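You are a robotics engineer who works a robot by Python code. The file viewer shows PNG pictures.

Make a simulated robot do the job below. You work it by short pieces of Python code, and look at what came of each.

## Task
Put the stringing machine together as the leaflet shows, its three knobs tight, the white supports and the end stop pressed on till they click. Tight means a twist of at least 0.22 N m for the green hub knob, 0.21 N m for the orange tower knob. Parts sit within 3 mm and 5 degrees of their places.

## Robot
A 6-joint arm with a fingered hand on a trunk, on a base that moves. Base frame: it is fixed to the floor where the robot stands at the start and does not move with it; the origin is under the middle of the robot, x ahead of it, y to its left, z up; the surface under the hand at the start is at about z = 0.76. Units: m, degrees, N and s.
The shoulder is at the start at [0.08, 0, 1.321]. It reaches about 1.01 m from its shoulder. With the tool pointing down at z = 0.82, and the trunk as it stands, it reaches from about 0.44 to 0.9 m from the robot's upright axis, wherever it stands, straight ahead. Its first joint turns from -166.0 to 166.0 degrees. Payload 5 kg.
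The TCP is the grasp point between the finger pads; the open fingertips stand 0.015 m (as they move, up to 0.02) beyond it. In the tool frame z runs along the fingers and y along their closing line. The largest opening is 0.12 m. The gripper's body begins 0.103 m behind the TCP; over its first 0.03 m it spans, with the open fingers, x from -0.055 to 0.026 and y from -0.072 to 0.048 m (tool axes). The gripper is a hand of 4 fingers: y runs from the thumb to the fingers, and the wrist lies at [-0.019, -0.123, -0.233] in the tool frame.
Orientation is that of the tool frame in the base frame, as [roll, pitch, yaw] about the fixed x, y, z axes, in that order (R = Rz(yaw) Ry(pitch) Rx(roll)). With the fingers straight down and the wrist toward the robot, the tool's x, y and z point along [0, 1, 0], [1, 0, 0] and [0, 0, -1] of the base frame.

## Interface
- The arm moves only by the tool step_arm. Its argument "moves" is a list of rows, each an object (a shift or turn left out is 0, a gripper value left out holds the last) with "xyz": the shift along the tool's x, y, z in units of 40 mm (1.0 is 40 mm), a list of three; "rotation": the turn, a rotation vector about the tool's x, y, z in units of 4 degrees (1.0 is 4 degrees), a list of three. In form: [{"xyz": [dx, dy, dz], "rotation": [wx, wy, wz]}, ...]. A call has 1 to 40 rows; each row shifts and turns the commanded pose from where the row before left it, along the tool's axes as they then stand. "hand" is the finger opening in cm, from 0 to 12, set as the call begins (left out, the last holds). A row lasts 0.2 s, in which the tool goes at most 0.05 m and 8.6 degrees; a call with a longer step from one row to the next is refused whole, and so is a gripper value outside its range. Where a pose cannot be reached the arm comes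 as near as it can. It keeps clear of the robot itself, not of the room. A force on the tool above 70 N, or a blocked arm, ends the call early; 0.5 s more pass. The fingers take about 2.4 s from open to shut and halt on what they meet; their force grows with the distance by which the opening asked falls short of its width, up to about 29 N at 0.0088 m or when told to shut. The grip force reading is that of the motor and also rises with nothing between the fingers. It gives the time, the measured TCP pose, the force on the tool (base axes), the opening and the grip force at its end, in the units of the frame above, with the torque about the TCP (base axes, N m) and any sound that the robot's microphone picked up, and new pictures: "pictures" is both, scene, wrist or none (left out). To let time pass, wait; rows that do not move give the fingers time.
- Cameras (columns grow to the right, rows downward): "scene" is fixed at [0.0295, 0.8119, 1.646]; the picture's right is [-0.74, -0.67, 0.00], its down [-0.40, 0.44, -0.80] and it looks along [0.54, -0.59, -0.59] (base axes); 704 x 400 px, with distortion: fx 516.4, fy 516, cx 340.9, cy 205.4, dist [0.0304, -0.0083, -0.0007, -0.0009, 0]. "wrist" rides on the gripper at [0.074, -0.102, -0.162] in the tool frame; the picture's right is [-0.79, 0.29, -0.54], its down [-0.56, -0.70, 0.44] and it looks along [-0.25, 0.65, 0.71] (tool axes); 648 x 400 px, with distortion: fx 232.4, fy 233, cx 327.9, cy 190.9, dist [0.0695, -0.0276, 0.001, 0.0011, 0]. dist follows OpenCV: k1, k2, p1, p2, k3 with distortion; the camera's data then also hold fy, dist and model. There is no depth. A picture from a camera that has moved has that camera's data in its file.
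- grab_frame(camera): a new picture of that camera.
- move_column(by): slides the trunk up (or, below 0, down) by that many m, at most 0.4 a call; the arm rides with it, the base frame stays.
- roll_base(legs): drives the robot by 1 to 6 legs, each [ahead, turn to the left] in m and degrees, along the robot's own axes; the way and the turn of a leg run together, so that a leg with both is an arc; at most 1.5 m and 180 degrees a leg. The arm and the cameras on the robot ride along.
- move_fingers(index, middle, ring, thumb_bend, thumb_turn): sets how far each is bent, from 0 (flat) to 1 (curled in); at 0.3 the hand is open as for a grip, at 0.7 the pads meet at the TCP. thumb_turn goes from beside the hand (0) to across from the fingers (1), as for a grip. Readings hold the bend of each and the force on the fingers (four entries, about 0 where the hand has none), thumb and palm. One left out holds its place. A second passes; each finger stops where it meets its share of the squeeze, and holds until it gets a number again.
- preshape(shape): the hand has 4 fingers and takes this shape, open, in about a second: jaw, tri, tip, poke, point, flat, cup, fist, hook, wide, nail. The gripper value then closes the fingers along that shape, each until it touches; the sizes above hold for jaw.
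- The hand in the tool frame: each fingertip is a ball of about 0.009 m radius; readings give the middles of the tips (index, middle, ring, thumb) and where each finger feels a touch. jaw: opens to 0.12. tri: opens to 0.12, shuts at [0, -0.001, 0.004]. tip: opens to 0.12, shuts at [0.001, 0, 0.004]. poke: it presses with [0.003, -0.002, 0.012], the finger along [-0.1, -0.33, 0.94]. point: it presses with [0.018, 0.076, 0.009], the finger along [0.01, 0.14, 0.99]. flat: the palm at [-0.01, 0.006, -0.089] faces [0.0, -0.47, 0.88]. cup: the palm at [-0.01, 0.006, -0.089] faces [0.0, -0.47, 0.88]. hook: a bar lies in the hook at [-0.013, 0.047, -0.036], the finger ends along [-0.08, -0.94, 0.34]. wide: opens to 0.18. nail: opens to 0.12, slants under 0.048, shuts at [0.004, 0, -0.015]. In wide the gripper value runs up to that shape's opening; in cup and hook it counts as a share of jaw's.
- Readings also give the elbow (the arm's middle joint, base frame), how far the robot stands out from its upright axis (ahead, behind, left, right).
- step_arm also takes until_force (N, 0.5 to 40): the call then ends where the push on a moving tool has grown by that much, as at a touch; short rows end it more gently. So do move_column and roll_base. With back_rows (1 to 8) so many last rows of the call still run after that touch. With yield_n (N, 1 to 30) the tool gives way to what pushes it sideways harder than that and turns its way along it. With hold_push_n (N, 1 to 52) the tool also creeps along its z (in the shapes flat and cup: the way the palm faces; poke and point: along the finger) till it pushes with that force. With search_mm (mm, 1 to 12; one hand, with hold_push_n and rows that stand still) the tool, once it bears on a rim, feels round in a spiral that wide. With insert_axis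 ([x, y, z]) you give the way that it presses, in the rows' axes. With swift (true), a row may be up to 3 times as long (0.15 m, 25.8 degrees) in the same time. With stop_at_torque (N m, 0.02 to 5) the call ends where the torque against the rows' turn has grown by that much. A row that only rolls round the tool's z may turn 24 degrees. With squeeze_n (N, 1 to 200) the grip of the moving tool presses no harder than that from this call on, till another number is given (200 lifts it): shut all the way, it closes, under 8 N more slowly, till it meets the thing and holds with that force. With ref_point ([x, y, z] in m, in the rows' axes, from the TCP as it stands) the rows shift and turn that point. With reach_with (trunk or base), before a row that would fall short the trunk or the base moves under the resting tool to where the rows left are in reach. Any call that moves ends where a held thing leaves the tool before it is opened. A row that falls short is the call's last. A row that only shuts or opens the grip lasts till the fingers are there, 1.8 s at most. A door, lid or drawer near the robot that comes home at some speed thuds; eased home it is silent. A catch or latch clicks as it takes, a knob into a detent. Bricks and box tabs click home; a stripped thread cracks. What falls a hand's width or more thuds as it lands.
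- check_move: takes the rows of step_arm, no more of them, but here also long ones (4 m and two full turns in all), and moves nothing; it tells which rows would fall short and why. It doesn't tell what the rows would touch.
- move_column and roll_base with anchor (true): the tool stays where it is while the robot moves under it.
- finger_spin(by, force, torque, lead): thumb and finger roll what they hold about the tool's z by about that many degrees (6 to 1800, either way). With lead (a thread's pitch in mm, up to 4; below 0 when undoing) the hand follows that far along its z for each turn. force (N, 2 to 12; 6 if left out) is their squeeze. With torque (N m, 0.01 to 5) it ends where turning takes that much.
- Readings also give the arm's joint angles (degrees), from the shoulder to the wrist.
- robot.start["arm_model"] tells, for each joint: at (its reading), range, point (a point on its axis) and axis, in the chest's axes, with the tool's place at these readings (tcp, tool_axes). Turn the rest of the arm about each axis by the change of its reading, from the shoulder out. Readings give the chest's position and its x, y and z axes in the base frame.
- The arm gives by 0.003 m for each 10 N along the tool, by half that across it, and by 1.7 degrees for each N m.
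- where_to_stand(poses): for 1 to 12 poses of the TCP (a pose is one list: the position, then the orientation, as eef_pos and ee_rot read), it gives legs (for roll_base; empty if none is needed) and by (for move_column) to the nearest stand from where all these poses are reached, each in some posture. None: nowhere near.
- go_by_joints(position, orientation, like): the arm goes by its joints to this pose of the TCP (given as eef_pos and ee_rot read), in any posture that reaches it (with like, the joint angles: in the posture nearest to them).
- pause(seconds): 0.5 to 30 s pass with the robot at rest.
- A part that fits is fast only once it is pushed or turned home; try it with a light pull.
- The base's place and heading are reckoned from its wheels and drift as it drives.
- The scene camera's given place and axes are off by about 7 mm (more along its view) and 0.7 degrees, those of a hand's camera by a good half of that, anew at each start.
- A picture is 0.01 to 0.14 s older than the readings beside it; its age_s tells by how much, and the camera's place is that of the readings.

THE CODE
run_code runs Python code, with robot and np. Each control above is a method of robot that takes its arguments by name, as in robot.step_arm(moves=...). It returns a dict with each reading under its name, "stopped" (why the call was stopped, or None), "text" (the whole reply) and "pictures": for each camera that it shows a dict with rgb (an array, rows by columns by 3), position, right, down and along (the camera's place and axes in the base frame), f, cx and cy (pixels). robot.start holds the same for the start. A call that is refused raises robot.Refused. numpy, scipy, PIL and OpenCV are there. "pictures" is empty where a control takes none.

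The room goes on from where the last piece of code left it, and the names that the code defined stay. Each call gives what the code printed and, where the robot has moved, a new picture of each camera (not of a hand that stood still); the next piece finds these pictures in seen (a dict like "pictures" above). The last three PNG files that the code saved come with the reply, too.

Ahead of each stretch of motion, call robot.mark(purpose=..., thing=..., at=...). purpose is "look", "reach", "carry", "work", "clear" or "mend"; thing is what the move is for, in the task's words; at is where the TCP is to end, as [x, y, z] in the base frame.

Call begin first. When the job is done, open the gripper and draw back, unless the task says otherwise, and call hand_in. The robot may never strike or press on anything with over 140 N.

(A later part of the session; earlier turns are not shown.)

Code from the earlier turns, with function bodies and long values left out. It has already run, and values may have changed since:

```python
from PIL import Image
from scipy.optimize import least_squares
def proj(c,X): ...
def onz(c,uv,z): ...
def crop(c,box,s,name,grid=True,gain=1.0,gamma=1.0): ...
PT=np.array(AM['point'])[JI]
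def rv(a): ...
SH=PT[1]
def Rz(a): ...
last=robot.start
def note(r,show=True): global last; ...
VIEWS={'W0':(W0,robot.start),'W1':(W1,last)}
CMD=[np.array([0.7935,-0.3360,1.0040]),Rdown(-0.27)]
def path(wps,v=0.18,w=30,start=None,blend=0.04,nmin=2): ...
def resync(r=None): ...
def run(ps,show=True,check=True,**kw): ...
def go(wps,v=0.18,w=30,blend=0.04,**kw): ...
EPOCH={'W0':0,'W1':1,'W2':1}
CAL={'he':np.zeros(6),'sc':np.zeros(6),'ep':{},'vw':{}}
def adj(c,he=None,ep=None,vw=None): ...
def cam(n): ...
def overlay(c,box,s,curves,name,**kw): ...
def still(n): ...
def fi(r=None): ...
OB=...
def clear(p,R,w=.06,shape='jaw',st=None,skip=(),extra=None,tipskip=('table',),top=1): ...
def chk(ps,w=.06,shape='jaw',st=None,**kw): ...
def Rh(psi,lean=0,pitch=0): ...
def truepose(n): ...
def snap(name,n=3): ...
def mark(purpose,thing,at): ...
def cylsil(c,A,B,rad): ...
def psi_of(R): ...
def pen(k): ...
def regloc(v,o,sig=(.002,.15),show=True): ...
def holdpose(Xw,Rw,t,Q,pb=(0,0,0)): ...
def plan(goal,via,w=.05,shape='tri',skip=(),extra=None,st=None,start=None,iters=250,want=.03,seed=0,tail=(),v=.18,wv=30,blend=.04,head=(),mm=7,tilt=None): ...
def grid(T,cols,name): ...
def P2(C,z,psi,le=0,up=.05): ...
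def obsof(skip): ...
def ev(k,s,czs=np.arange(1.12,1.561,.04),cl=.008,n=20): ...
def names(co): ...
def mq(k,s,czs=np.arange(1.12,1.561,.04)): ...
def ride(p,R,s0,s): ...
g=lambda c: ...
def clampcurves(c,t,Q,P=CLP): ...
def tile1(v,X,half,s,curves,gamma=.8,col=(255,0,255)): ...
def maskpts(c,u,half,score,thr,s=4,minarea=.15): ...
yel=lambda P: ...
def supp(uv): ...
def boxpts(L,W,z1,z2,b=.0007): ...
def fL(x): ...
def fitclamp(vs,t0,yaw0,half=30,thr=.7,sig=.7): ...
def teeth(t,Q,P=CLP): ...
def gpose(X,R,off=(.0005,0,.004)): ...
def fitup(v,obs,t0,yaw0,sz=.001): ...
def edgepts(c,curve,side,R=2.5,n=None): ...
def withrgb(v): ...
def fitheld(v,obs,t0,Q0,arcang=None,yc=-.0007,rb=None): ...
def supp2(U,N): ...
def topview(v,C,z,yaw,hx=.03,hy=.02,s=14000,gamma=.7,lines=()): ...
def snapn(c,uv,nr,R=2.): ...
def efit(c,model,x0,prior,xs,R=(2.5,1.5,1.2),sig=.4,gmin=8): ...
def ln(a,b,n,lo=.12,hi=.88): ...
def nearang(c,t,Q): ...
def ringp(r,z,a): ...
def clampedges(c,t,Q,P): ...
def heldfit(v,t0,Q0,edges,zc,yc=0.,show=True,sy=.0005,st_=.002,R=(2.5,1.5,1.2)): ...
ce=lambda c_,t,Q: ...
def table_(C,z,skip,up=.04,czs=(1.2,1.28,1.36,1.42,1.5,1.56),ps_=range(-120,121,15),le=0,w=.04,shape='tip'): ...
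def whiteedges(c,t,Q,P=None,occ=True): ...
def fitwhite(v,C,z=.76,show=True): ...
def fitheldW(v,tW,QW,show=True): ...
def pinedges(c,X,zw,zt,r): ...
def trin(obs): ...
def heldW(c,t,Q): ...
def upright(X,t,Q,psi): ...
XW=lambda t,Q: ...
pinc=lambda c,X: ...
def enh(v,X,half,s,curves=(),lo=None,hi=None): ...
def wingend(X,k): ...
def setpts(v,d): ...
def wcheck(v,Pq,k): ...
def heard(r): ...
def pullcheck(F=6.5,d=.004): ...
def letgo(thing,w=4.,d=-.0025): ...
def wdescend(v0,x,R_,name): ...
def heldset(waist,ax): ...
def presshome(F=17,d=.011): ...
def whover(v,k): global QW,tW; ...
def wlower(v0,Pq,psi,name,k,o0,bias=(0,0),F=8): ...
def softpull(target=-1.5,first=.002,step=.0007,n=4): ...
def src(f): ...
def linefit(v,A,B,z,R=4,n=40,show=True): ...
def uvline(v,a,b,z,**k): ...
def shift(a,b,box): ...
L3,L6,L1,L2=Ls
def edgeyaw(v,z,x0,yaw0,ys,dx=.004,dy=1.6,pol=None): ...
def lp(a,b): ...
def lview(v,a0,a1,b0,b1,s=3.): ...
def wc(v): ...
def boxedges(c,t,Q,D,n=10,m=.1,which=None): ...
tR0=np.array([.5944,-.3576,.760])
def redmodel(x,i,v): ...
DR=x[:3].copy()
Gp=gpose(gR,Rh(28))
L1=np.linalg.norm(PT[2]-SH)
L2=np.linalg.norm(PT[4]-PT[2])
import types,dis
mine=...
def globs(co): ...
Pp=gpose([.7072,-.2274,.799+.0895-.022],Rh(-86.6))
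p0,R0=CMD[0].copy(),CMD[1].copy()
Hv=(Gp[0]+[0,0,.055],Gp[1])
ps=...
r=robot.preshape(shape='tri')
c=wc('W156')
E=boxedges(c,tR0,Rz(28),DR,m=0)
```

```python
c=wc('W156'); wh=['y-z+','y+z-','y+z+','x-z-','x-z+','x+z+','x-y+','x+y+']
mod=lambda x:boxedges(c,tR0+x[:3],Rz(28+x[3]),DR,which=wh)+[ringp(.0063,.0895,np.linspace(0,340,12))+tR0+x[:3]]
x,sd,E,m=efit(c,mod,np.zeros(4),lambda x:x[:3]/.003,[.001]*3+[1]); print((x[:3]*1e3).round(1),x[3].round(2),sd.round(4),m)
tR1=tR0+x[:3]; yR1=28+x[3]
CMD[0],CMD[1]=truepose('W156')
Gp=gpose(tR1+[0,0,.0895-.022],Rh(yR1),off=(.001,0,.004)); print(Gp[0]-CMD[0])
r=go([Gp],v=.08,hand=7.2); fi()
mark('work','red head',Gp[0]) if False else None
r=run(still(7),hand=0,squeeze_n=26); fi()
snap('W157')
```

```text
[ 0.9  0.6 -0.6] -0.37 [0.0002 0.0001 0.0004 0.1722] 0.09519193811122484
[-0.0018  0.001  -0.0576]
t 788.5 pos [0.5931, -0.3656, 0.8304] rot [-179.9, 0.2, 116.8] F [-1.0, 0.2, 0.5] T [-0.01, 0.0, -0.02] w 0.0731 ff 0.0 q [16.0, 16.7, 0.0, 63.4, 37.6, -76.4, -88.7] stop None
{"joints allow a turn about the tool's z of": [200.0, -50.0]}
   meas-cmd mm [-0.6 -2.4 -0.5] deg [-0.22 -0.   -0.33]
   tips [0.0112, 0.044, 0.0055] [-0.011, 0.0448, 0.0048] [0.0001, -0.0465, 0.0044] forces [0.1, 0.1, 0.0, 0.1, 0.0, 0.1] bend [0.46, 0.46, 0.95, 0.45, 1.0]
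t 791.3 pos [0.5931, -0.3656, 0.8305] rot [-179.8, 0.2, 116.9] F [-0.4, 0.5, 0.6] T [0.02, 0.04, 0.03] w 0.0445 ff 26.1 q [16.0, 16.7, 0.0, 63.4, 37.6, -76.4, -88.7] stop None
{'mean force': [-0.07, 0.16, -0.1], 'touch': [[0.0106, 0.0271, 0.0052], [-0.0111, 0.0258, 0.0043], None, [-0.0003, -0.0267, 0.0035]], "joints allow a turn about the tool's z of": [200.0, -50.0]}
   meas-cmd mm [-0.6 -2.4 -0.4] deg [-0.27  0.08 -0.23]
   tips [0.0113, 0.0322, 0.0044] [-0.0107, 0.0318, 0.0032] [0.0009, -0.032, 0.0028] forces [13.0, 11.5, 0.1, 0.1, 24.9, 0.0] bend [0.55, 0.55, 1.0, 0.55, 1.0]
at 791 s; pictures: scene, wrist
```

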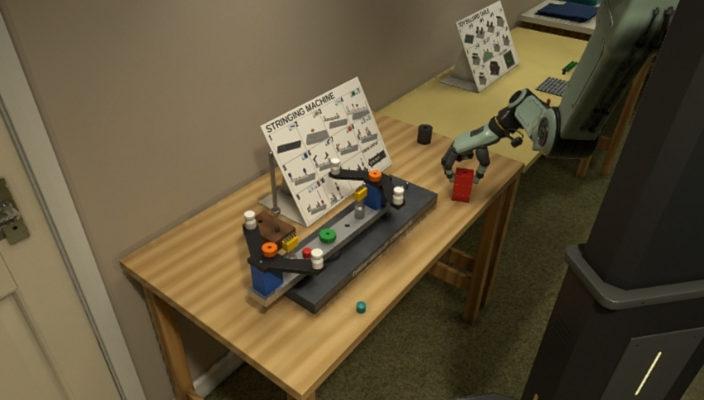

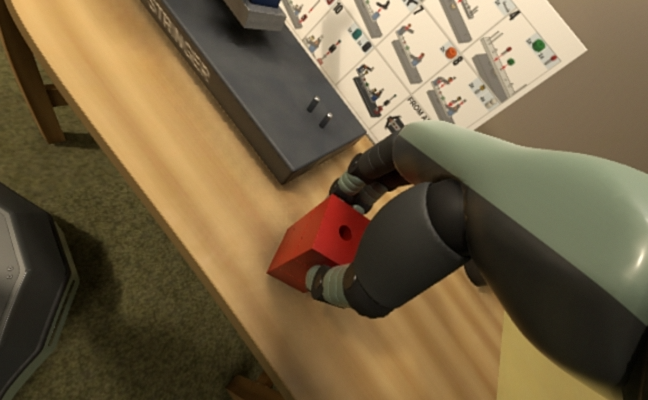

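```python
p,R=truepose('W157'); tH0=R.T@(tR1-p); QH0=R.T@Rz(yR1); print(tH0.round(4)); print(QH0.round(3))
def redheld(c_,t,Q):
    E=boxedges(c_,t,Q,DR,n=14,m=.06)
    return [E['y+z-'],E['x+y+'],E['x-y+'],E['y+z+'],E['x-z-'][3:],E['x+z+'][5:],E['x-z+'][8:],ringp(.0063,.0895,np.linspace(0,340,14))@Q.T+t]
def redfit(v,t0,Q0,show='a.png'):
    t,Q,E=heldfit(v,t0,Q0,redheld,zc=.0675,yc=0.,sy=.0007); c_=withrgb(v)
    print('   base',t.round(4),'axis',Q[:,2].round(3),'x',Q[:,0].round(3),'grip pt',(t+Q@[0,0,.0675]).round(4))
    if show: overlay(c_,(255,180,385,310),6,redheld(c_,t,Q),show,gamma=.7)
    return t,Q
tH,QH=redfit('W157',tH0,QH0)
print(OB['plate'])
crop(withrgb('W157'),(190,20,400,200),6,'b.png',gamma=.6);
```

```text
[0.0015 0.0013 0.0692]
[[ 0.005  1.    -0.004]
 [ 1.    -0.005 -0.001]
 [-0.001 -0.004 -1.   ]]
W157 shift [ 0.3 -2.1  0.6] rot [ 0.  -0.1 -0.1] sd [0.1 0.2 0.4] [0.1 0.1 0.2] med 0.11
   base [ 0.0017 -0.0008  0.0698] axis [-0.002 -0.001 -1.   ] x [ 0.007  1.    -0.001] grip pt [ 0.0016 -0.0009  0.0023]
('b', array([ 0.6935, -0.003 ,  0.7785]), array([0.084 , 0.273 , 0.0185]), array([[ 0.9981, -0.061 ,  0.    ],
       [ 0.061 ,  0.9981,  0.    ],
       [ 0.    ,  0.    ,  1.    ]]))
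at 791 s; pictures: a.png, b.png
```

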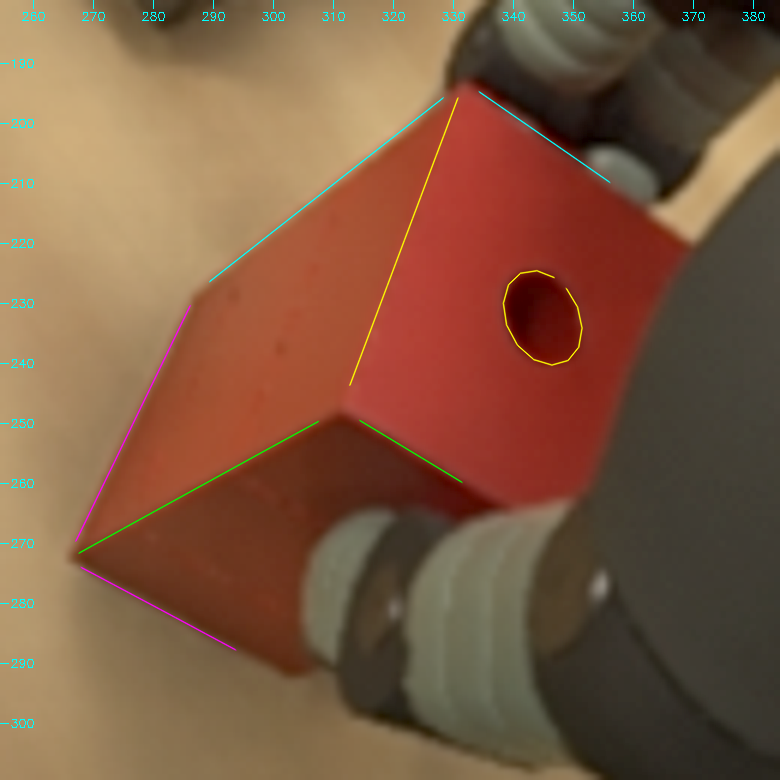

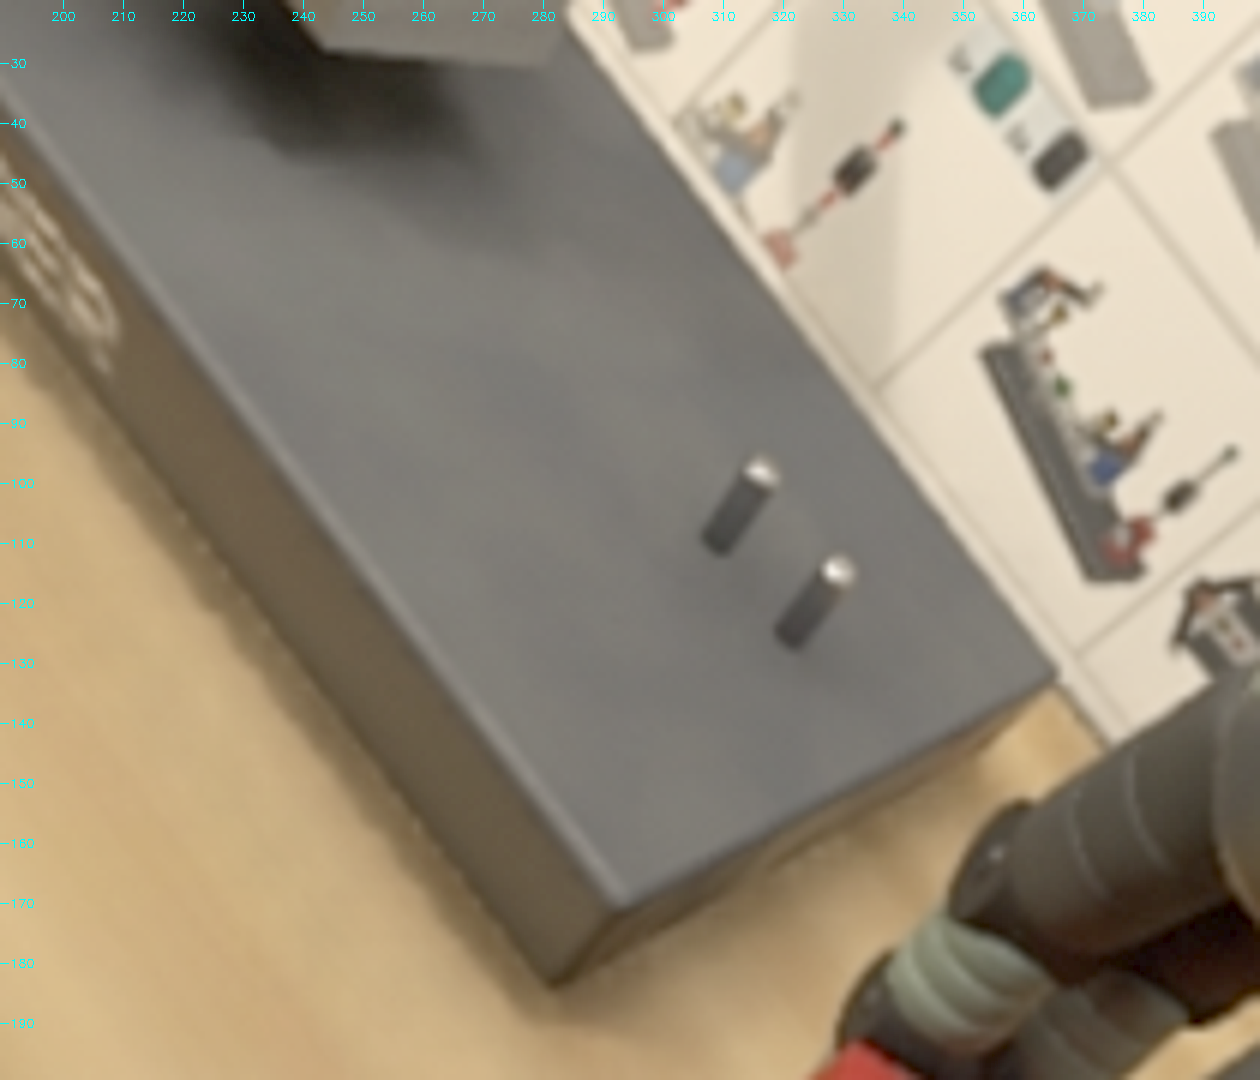

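```python
HD=np.array([.7072,-.2274]); YP=3.4
QG=Rz(-90+YP)
def headpose(X,t=None,Q=None): return holdpose(np.array(X),QG,tH if t is None else t,QH if Q is None else Q)
CMD[0],CMD[1]=truepose('W157')
A_=headpose([*(HD+[-.038,-.025]),.836]); print(A_[0],psi_of(A_[1]))
ex=np.array([[*(tH+QH@[a,b,z]),.02] for a in (-.01,.01) for b in (0,-.025) for z in (.018,.05)])
ps=path([(CMD[0]+[0,0,.05],Rz(-8)@CMD[1]),(np.array([.622,-.315,.908]),Rh(-35)),A_],v=.12,w=40,blend=.03)
chk(ps,.052,'tri',skip=('red','drum','table'),extra=ex)
mark('carry','red head',headpose([*HD,.799])[0])
r=run(ps); fi(); snap('W158')
tH2,QH2=redfit('W158',tH,QH,None)
c=wc('W158')
pins=lambda c,X,yaw=YP,z0=.799,z1=.8195:sum([cylsil(c,np.array([*(X+s_*.013*np.array([-np.sin(np.radians(yaw)),np.cos(np.radians(yaw))])),z0]),np.array([*(X+s_*.013*np.array([-np.sin(np.radians(yaw)),np.cos(np.radians(yaw))])),z1]),.004) for s_ in (1,-1)],[])
grid([tile1('W158',[*HD,.81],40,10,pins(c,HD),gamma=.6),tile1('W158',[*HD,.81],40,10,[],gamma=.6)],2,'a.png')
```

```text
[ 0.6677 -0.2533  0.9058] -86.97277052972059
rows 18 min joint margin 29 at 17 [(0.029, 'hpins', 'held', 17), (0.037, 'plate', 'held', 15), (0.087, 'mR0', 'thumb', 17), (0.135, 'knR', 'cam', 12)]
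t 795.4 pos [0.668, -0.2582, 0.9076] rot [-179.7, 0.0, 2.6] F [0.4, -0.6, -4.8] T [0.05, 0.0, 0.0] w 0.0436 ff 26.1 q [-26.1, 9.1, 0.0, 87.1, -35.5, -86.6, 74.7] stop None
{'touch': [[0.0119, 0.0247, 0.004], [-0.0122, 0.0261, 0.0042], None, [0.0002, -0.0268, 0.0034]], "joints allow a turn about the tool's z of": [100.0, -230.0]}
   meas-cmd mm [1.5 1.1 1.8] deg [ 0.27 -0.07  0.07]
   tips [0.0111, 0.0316, 0.0054] [-0.0113, 0.0317, 0.004] [0.0009, -0.032, 0.0028] forces [12.4, 11.5, 0.1, 0.0, 23.6, 0.0] bend [0.55, 0.55, 1.0, 0.55, 1.0]
W158 shift [-3.1  4.3  4.7] rot [-1.6  2.5 -1.6] sd [0.5 0.9 1.2] [0.5 0.3 0.4] med 0.21
   base [0.0015 0.0053 0.0744] axis [-0.045 -0.028 -0.999] x [ 0.033  0.999 -0.03 ] grip pt [-0.0015  0.0034  0.007 ]
at 795 s; pictures: scene, wrist, a.png
```

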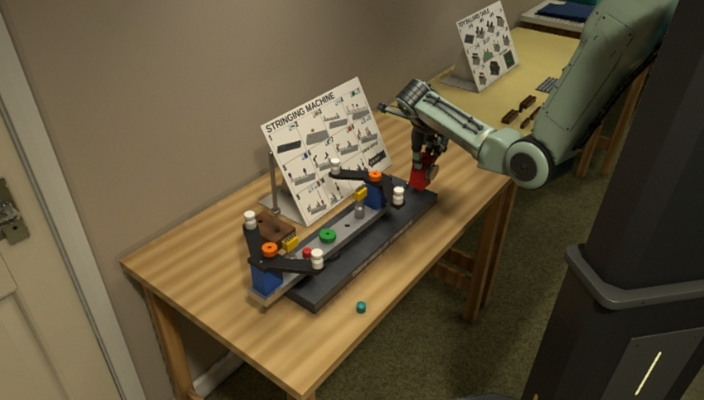

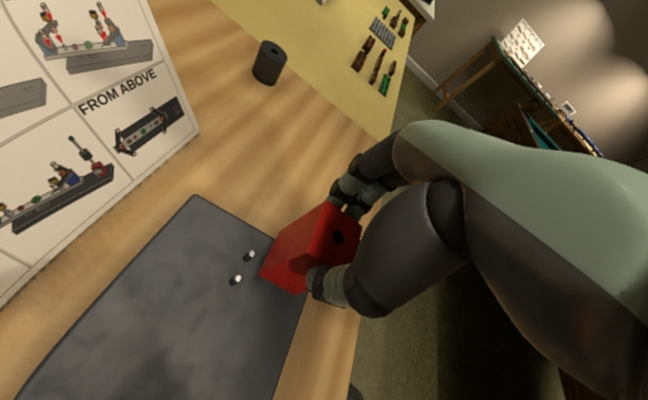

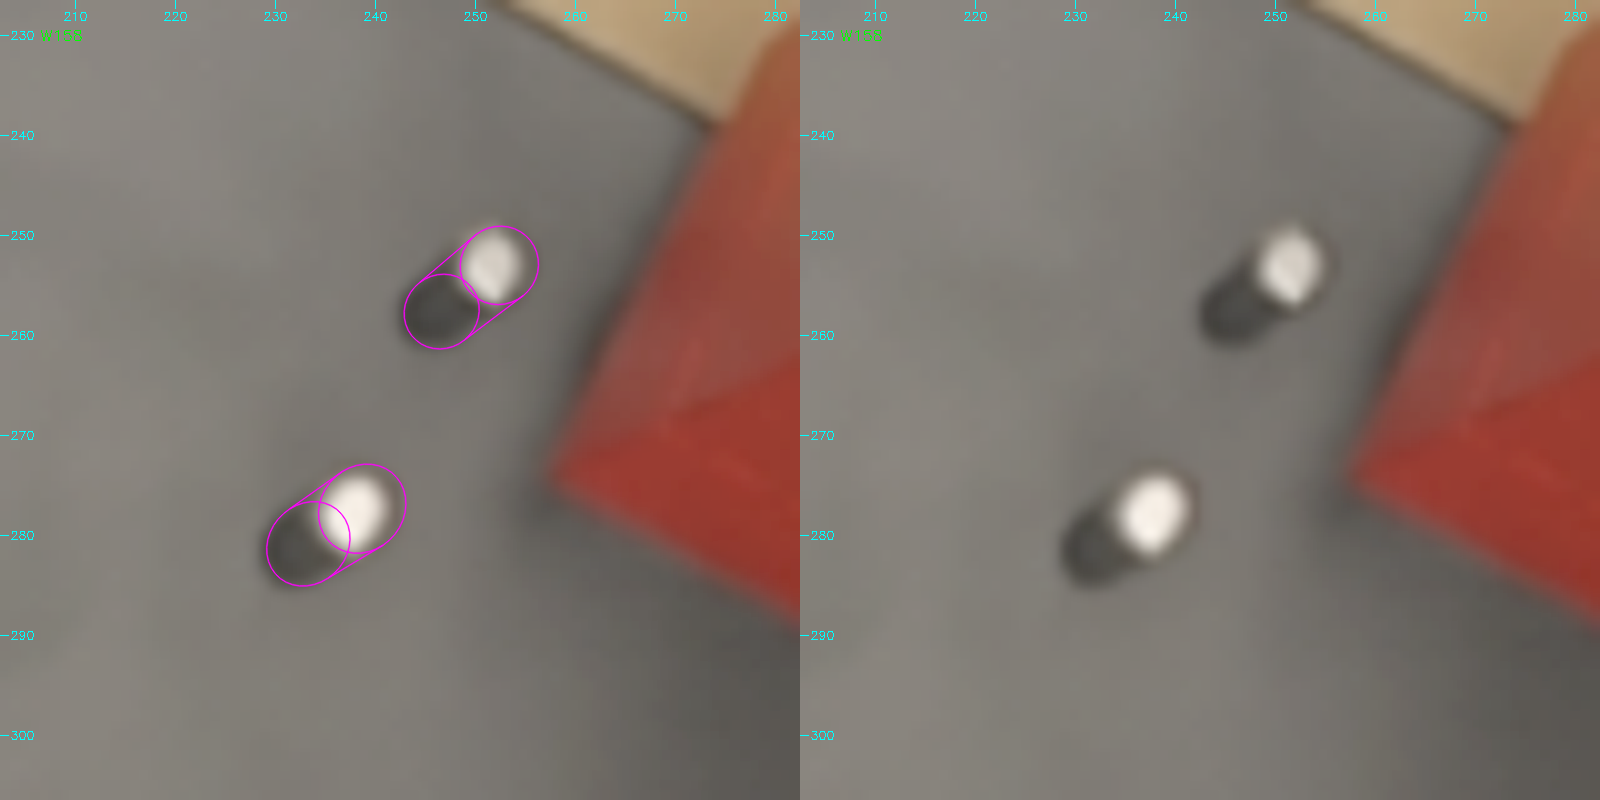

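```python
snap('W159')
a=crop(withrgb('W158'),(245,185,385,310),6,None,gamma=.6); b=crop(withrgb('W159'),(245,185,385,310),6,None,gamma=.6)
Image.fromarray(np.hstack([a,b])).save('a.png')
```

```text
at 795 s; pictures: a.png
```

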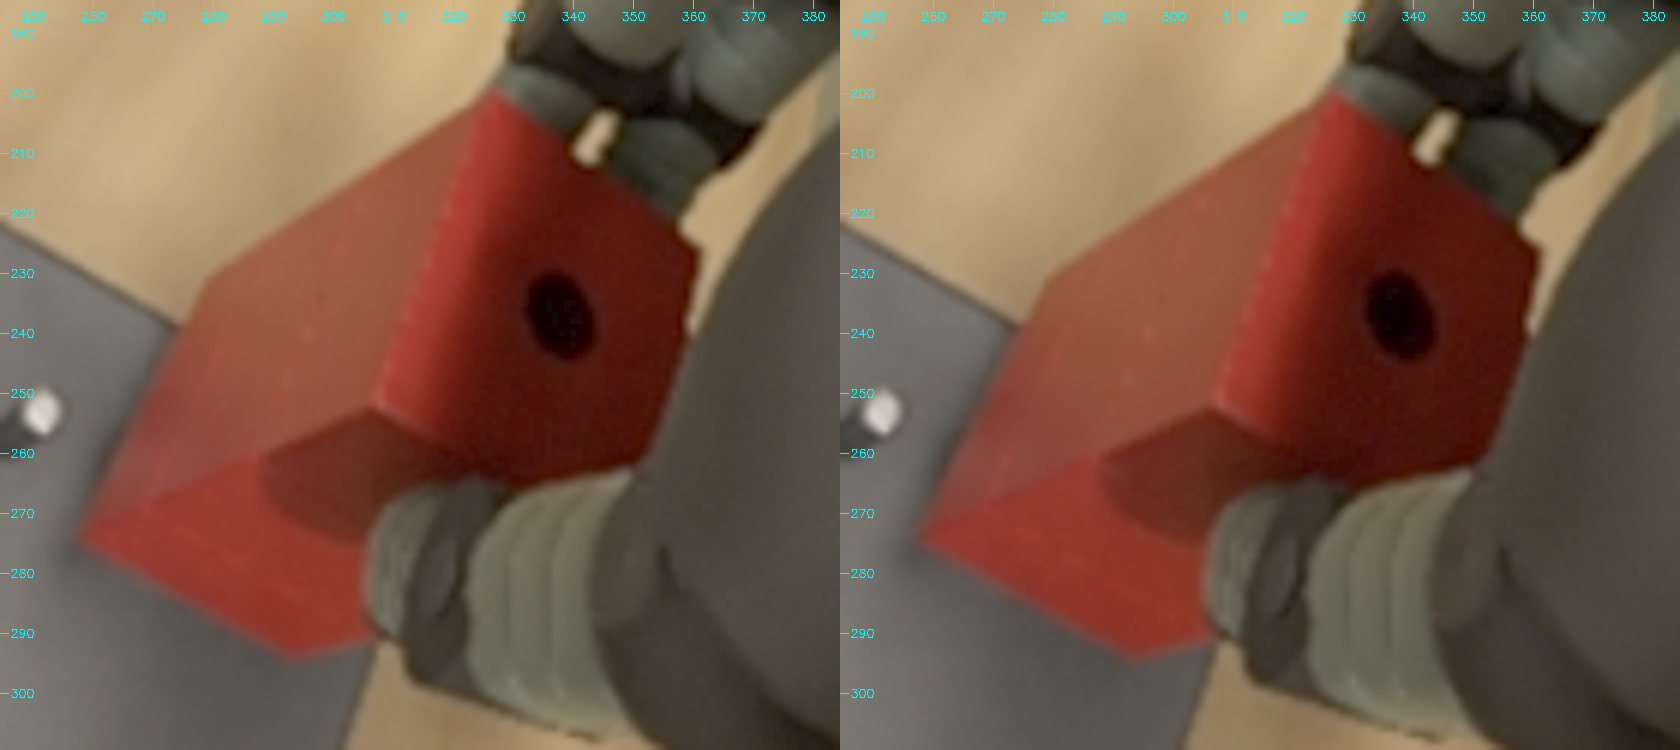

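```python
def cornerfit(v,obs,t0,Q0):
    c_=withrgb(v); P=np.array([k for k,_ in obs])*[DR[0]/2,DR[1]/2,DR[2]]; uv=np.array([u for _,u in obs],float)
    f=lambda x:np.r_[((proj(c_,P@(rv(np.radians(x[3:]))@Q0).T+t0+x[:3])-uv)/.5).ravel(),((t0+x[:3]+rv(np.radians(x[3:]))@Q0@[0,0,.07])[1]+.0005)/.001]
    s=least_squares(f,np.zeros(6),x_scale=[.001]*3+[1]*3); print((s.fun*.5).round(1)); return t0+s.x[:3],rv(np.radians(s.x[3:]))@Q0
t_,Q_=cornerfit('W159',[((-1,1,0),(257.3,274.2)),((1,1,0),(279,231)),((-1,-1,0),(293.5,294.5)),((-1,1,1),(307,252.3)),((1,1,1),(327,199)),((1,-1,1),(361.3,226)),((0,0,1),(337.8,237))],tH,QH)
def redfit(v,t0,Q0,show='a.png'):
    t,Q,E=heldfit(v,t0,Q0,redheld,zc=.075,yc=-.0005,sy=.0007); c_=withrgb(v)
    print('   base',t.round(4),'axis',Q[:,2].round(3),'x',Q[:,0].round(3),'top',(t+Q@[0,0,.0895]).round(4))
    if show: overlay(c_,(245,180,385,310),6,redheld(c_,t,Q),show,gamma=.7)
    return t,Q
tH2,QH2=redfit('W159',t_,Q_)
```

```text
[ 0.   0.3 -0.  -0.3 -0.2 -0.2  0.1 -0.5 -0.8  0.4  0.7  0.1  0.2  0.3  0.1]
W159 shift [ 0.8 -0.9 -1.3] rot [-0.3 -0.3  0.6] sd [0.2 0.3 0.4] [0.1 0.1 0.2] med 0.18
   base [ 0.0066 -0.003   0.0812] axis [-0.069  0.024 -0.997] x [0.003 1.    0.024] top [ 0.0005 -0.0008 -0.0081]
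at 795 s; pictures: a.png
```

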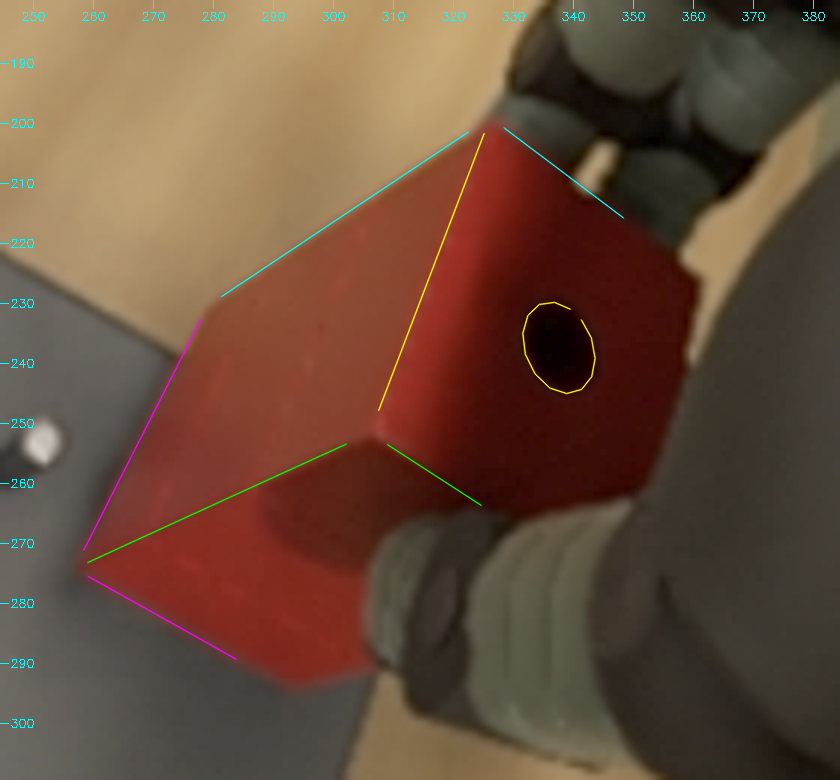

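```python
r_=robot.grab_frame(camera='wrist'); print({k:v for k,v in r_.items() if k!='pictures'}); print(last['time'] if 'time' in last else list(last))
snap('W160',6); t3,Q3=redfit('W160',tH2,QH2,None)
c=wc('W160')
def pinarcs(c,X,yaw,z0,z1=None,r=.004):
    out=[]; d=np.array([-np.sin(np.radians(yaw)),np.cos(np.radians(yaw))])
    for s_ in (1,-1):
        b=np.array([*(X+s_*.013*d),z0]); a0=nearang(c,b,np.eye(3)); out.append(ringp(r,0,a0+np.linspace(-85,85,9))+b)
        for s2 in (90,-90): e=ringp(r,0,np.array([a0+s2]))[0]+b; out.append(e+np.linspace(.001,.010,4)[:,None]*[0,0,1])
    return out
for z0 in (.797,.799,.801):
    x,sd,E,m=efit(c,lambda x:pinarcs(c,HD+x[:2],YP+x[2],z0,r=x[3]),[0,0,0,.004],lambda x:np.r_[x[:2]/.004,x[2]/3],[.001,.001,1,.001],R=(1.5,1.2),gmin=4); print(z0,(HD+x[:2]).round(4),x[2].round(2),x[3].round(4),sd.round(4),m)
c=cam('W160')
for z in (.819,.8205): print([onz(c,np.array(u),z).round(4) for u in ((238.3,277.7),(251.8,253.2))])
crop(withrgb('W160'),(130,170,320,400),5,'a.png',gamma=.6);
```

```text
{'stopped': None, 'text': 'taken', 'taken': ''}
['stopped', 'text', 't', 'eef_pos', 'ee_rot', 'wrist_force', 'wrist_torque', 'width', 'finger_force', 'shape', 'bend', 'finger forces', 'fingertips', 'touch', 'joint angles', 'elbow', "joints allow a turn about the tool's z of", 'trunk travel left (down, up)', 'robot x, y, heading', 'stands out', 'chest position', 'chest axes', 'pictures']
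W160 shift [-0.  0. -0.] rot [-0.  0. -0.] sd [0.2 0.3 0.4] [0.1 0.1 0.2] med 0.15
   base [ 0.0066 -0.0029  0.0812] axis [-0.069  0.024 -0.997] x [0.003 1.    0.024] top [ 0.0004 -0.0008 -0.0081]
0.797 [ 0.7076 -0.2274] 0.18 0.0039 [0.0001 0.0002 0.429  0.0001] 0.09513044860657248
0.799 [ 0.7078 -0.2268] 0.08 0.0038 [0.0001 0.0002 0.4164 0.0001] 0.06363016272136318
0.801 [ 0.708  -0.2263] 0.19 0.0039 [0.0001 0.0002 0.4074 0.0001] 0.0635688061203468
[array([ 0.7065, -0.2141,  0.819 ]), array([ 0.7084, -0.24  ,  0.819 ])]
[array([ 0.7067, -0.2137,  0.8205]), array([ 0.7086, -0.2395,  0.8205])]
at 795 s; pictures: a.png
```

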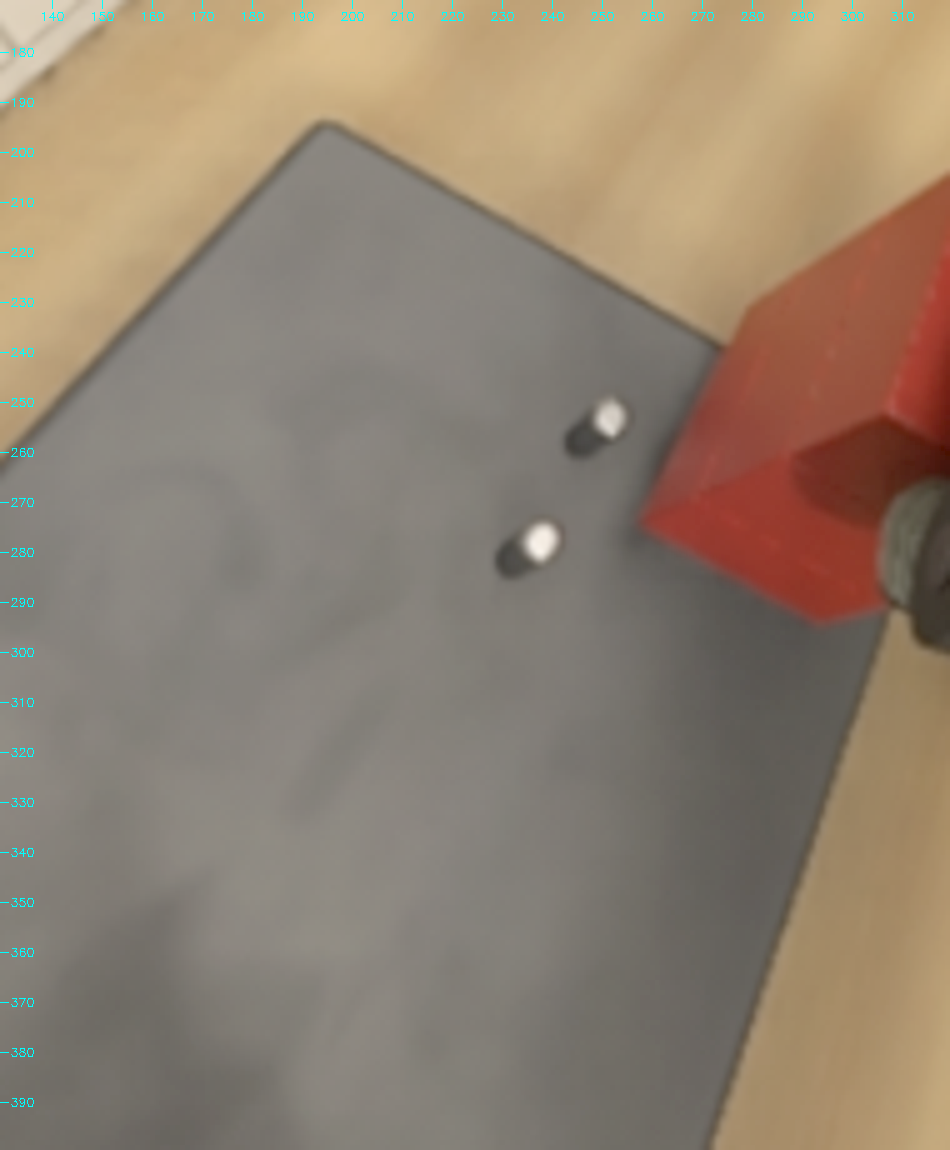

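```python
ZP=.799
def edge3(v,a,b,z,n=24,R=(2.5,1.5,1.2)):
    "3D line on plane z fitted to an image edge between pixels a and b"
    c=wc(v); A,B=onz(c,np.array(a,float),z),onz(c,np.array(b,float),z); d=(B-A)/np.linalg.norm(B-A); nr=np.array([-d[1],d[0],0]); s=np.linspace(0,1,n)[:,None]
    m=lambda x:[A+(B-A)*s+nr*(x[0]*(1-s)+x[1]*s)]
    x,sd,E,md=efit(c,m,[0,0],lambda x:np.array(x)/.02,[.001,.001],R=R); Lx=m(x)[0]; dd=Lx[-1]-Lx[0]
    print(v,'edge',Lx[0].round(4),Lx[-1].round(4),'dir %.2f'%(np.degrees(np.arctan2(dd[1],dd[0]))%90),'med %.2f'%md); return Lx
EB=edge3('W160',(190,196.5),(40,368),ZP,R=(4,2.5,1.5)); EB2=edge3('W160',(190,196.5),(131,259),ZP); ER=edge3('W160',(200,195.3),(270,236.5),ZP); EF=edge3('W160',(305,300),(274,394),ZP)
overlay(wc('W160'),(0,170,320,400),4,[EB,EB2,ER,EF],'a.png',gamma=.6)
r=robot.pause(seconds=.5); note(r); print(r.get('mean force')); snap('W161'); t3,Q3=redfit('W161',tH2,QH2,None)
```

```text
W160 edge [ 0.7946 -0.264   0.799 ] [ 0.7855 -0.1111  0.799 ] dir 3.39 med 0.05
W160 edge [ 0.7946 -0.264   0.799 ] [ 0.7903 -0.1902  0.799 ] dir 3.34 med 0.05
W160 edge [ 0.7882 -0.2708  0.799 ] [ 0.6983 -0.276   0.799 ] dir 3.30 med 0.04
W160 edge [ 0.6245 -0.2348  0.799 ] [ 0.6194 -0.1525  0.799 ] dir 3.56 med 0.07
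t 795.9 pos [0.6679, -0.2583, 0.9075] rot [-179.7, 0.0, 2.6] F [0.0, -1.0, -5.0] T [-0.01, -0.01, 0.0] w 0.0436 ff 25.5 q [-26.0, 9.1, 0.0, 87.1, -35.5, -86.5, 74.6] stop None
[-0.55, -0.25, -5.47]
W161 shift [ 0.  -0.1 -0.2] rot [-0.1  0.   0.1] sd [0.2 0.3 0.4] [0.1 0.1 0.2] med 0.19
   base [ 0.0067 -0.003   0.081 ] axis [-0.069  0.023 -0.997] x [0.002 1.    0.023] top [ 0.0005 -0.0009 -0.0083]
at 796 s; pictures: scene, wrist, a.png
```

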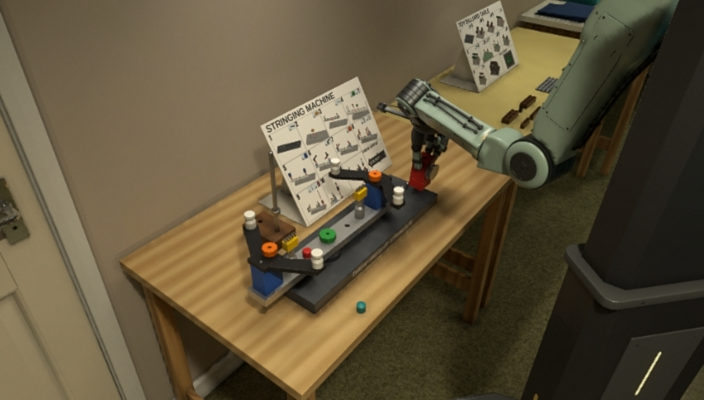

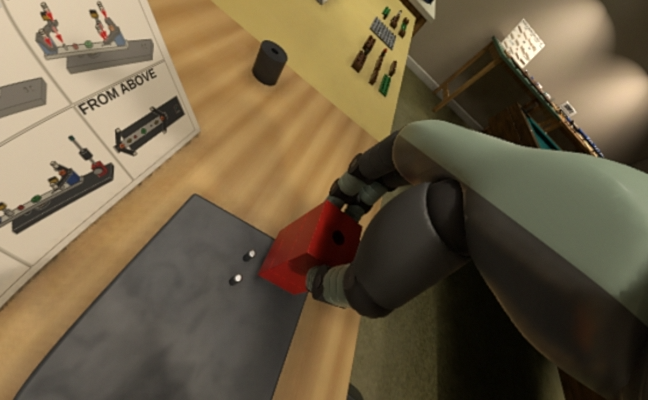

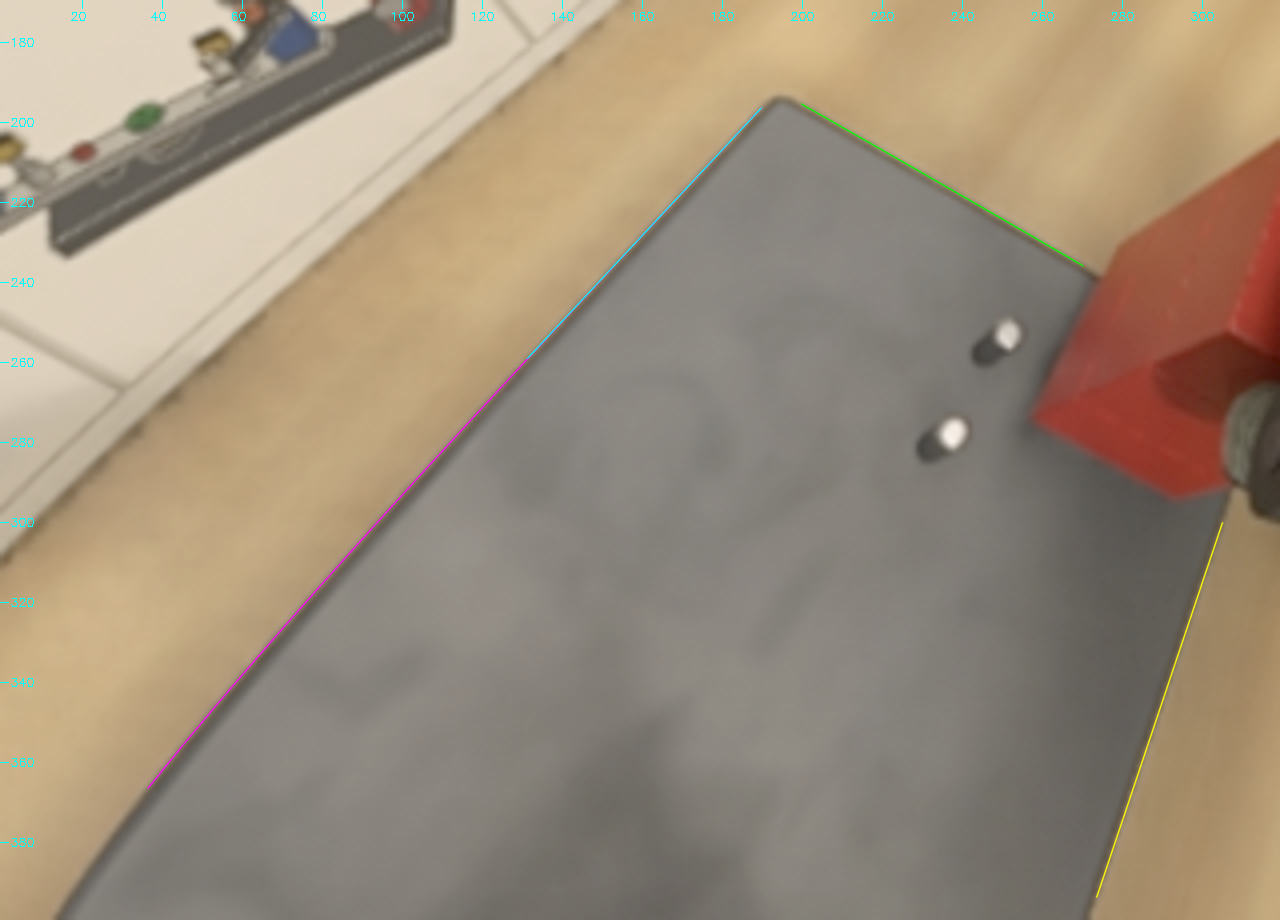

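```python
tH,QH=t3,Q3; HD=np.array([.7079,-.2269]); YP=3.35; QG=Rz(-90+YP)
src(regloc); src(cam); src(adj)
CMD[0],CMD[1]=truepose('W161')
A_=headpose([*HD,.8275]); print(A_[0]-CMD[0],clear(*A_,.052,'tri',skip=('red','drum','hpins'),top=2))
r=go([A_],v=.05); fi(); snap('W162'); t3,Q3=redfit('W162',tH,QH,None)
overlay(wc('W162'),(0,150,400,400),4,[EB,ER,EF],'a.png',gamma=.6);
```

```text
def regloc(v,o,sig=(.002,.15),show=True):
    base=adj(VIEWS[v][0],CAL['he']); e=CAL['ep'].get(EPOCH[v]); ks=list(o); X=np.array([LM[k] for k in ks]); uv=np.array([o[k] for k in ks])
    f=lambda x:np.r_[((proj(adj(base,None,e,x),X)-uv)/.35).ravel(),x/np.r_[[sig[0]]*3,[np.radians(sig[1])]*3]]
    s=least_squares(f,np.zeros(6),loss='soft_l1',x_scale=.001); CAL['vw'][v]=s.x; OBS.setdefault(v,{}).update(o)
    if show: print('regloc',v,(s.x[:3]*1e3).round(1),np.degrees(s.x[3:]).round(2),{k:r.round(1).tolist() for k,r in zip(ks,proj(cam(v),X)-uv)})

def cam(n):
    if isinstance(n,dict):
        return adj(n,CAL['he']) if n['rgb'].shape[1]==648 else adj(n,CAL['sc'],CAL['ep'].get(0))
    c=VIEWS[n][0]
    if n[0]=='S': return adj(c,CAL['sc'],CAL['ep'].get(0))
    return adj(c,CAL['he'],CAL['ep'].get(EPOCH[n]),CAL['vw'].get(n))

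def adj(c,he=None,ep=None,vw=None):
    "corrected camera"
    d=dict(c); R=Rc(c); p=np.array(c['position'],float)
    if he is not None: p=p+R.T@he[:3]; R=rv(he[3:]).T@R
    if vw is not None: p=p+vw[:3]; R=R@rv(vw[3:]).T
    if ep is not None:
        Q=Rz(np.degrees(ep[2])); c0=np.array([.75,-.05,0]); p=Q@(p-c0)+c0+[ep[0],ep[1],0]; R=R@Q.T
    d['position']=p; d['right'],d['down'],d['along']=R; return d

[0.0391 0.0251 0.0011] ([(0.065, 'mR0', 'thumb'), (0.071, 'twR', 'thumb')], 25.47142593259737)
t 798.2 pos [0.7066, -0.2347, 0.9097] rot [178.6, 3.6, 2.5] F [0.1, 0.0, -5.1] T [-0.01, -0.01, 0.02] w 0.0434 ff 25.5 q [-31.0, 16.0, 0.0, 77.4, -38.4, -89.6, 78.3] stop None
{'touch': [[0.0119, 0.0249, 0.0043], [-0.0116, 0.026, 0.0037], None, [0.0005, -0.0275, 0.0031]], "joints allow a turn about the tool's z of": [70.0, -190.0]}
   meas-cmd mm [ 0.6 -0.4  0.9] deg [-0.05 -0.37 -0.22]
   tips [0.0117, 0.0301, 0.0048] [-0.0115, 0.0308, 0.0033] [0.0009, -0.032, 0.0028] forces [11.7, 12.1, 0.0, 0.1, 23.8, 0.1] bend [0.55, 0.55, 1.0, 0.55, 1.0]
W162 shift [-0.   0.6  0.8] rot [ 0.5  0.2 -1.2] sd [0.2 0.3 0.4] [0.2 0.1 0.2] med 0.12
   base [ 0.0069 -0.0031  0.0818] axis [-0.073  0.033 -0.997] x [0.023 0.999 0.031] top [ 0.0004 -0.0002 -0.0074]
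at 798 s; pictures: scene, wrist, a.png
```

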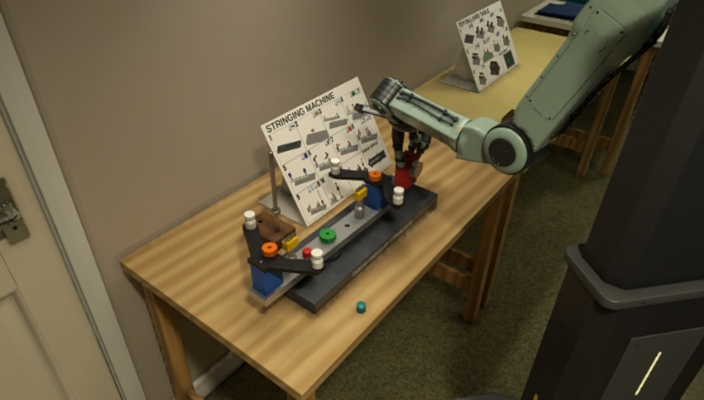

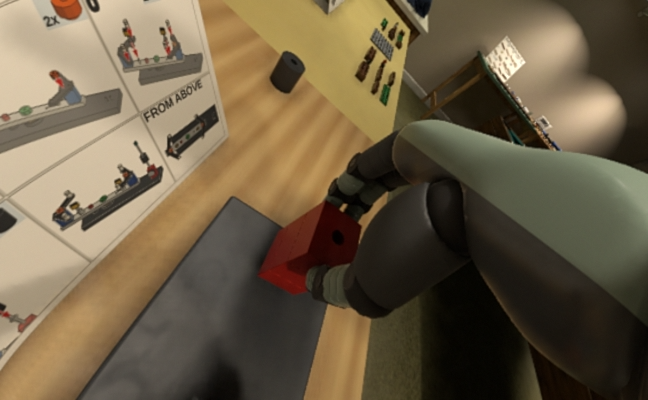

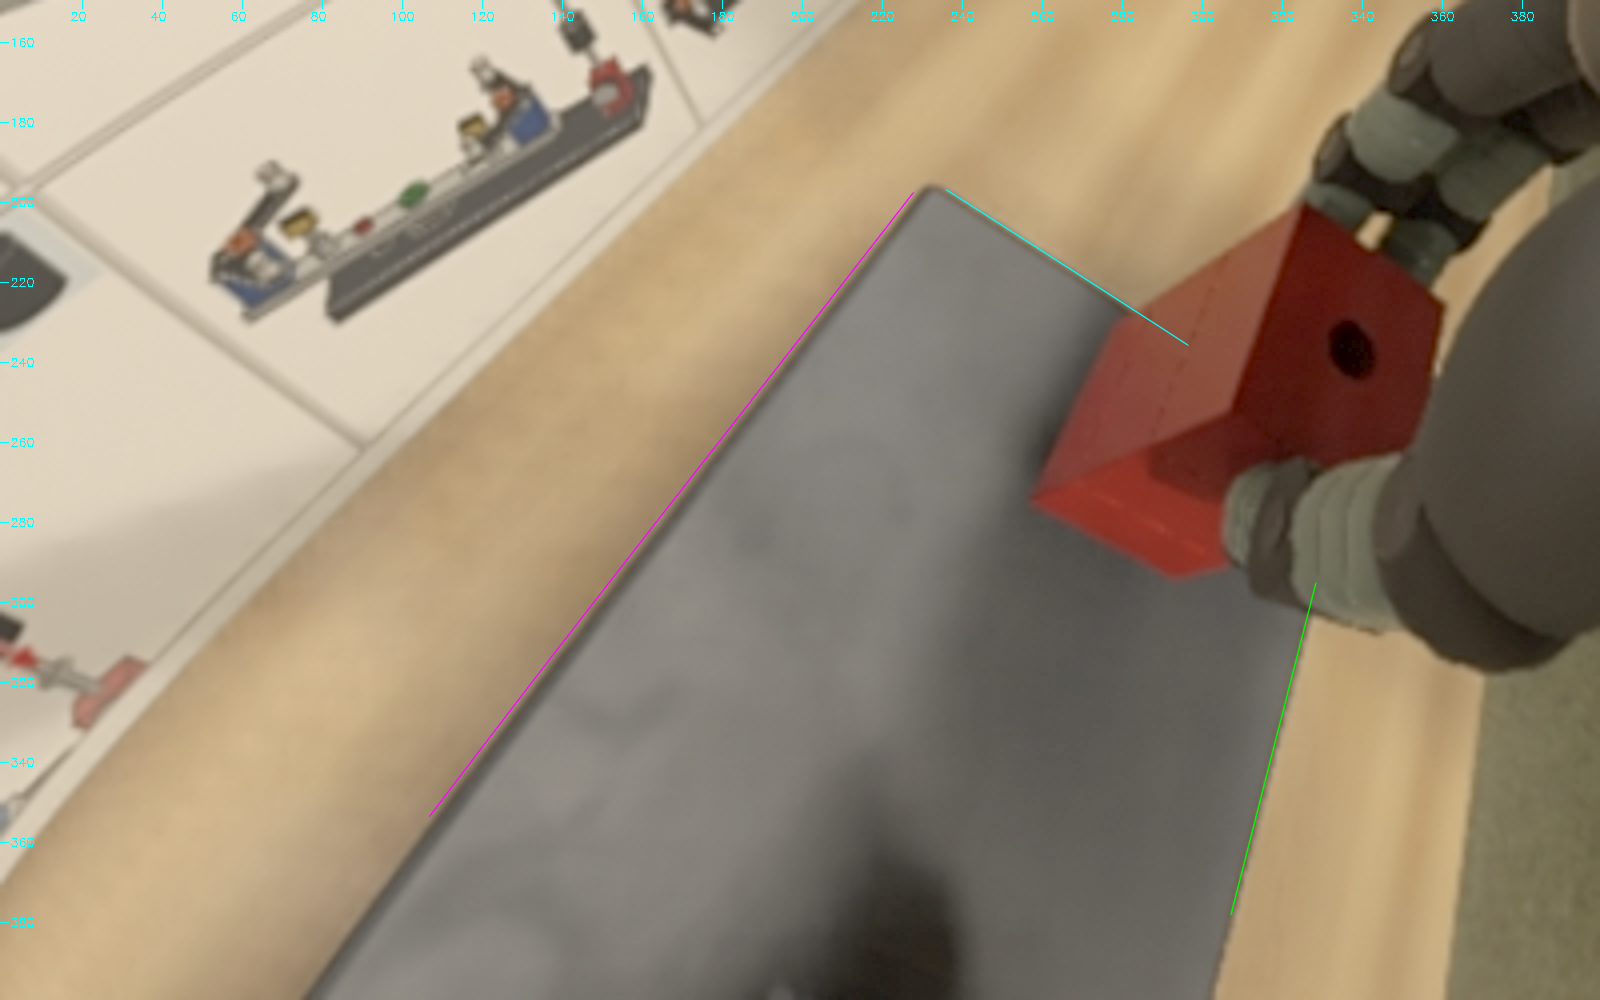

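```python
def regedges(v,edges,sig=(.002,.15),R=(2.5,1.5,1.2)):
    base=adj(VIEWS[v][0],CAL['he']); e=CAL['ep'].get(EPOCH[v]); x=np.zeros(6); rgb=withrgb(v)['rgb']; X=np.vstack(edges)
    for R_ in R:
        c=dict(adj(base,None,e,x),rgb=rgb); U=[proj(c,k) for k in edges]; N=[]
        for u_ in U: tg=np.gradient(u_,axis=0); n_=np.c_[tg[:,1],-tg[:,0]]; N.append(n_/np.linalg.norm(n_,axis=1)[:,None])
        U,N=np.vstack(U),np.vstack(N); d,gg=snapn(c,U,N,R_); E=U+d[:,None]*N; w=(gg>6)*1.
        f=lambda x:np.r_[w*((proj(adj(base,None,e,x),X)-E)*N).sum(1)/.4,x/np.r_[[sig[0]]*3,[np.radians(sig[1])]*3]]
        s=least_squares(f,x,loss='soft_l1',x_scale=.001); x=s.x
    CAL['vw'][v]=x; print('reg',v,(x[:3]*1e3).round(1),np.degrees(x[3:]).round(2),'med %.2f'%(np.median(abs(s.fun[:-6]))*.4))
def headstate(v,t,Q):
    p,R=truepose(v); tw,Qw=p+R@t,R@Q; yw=np.degrees(np.arctan2(Qw[1,0],Qw[0,0]))+90
    print('head base',tw.round(4),'off mm',((tw[:2]-HD)*1e3).round(1),'yaw off %.2f'%(yw-YP),'axis',Qw[:,2].round(3)); return tw,Qw
PE=[EB,ER[:17],EF[4:]]
regedges('W162',PE); tH,QH=t3,Q3; headstate('W162',tH,QH)
overlay(withrgb('W162'),(245,180,385,310),6,redheld(withrgb('W162'),tH,QH),'a.png',gamma=.6);
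```

```text
reg W162 [ 0.8 -0.3 -0.5] [-0.01 -0.02  0.05] med 0.07
head base [ 0.7071 -0.2269  0.8265] off mm [-0.8 -0. ] yaw off 0.95 axis [-0.009 -0.008  1.   ]
at 798 s; pictures: a.png
```

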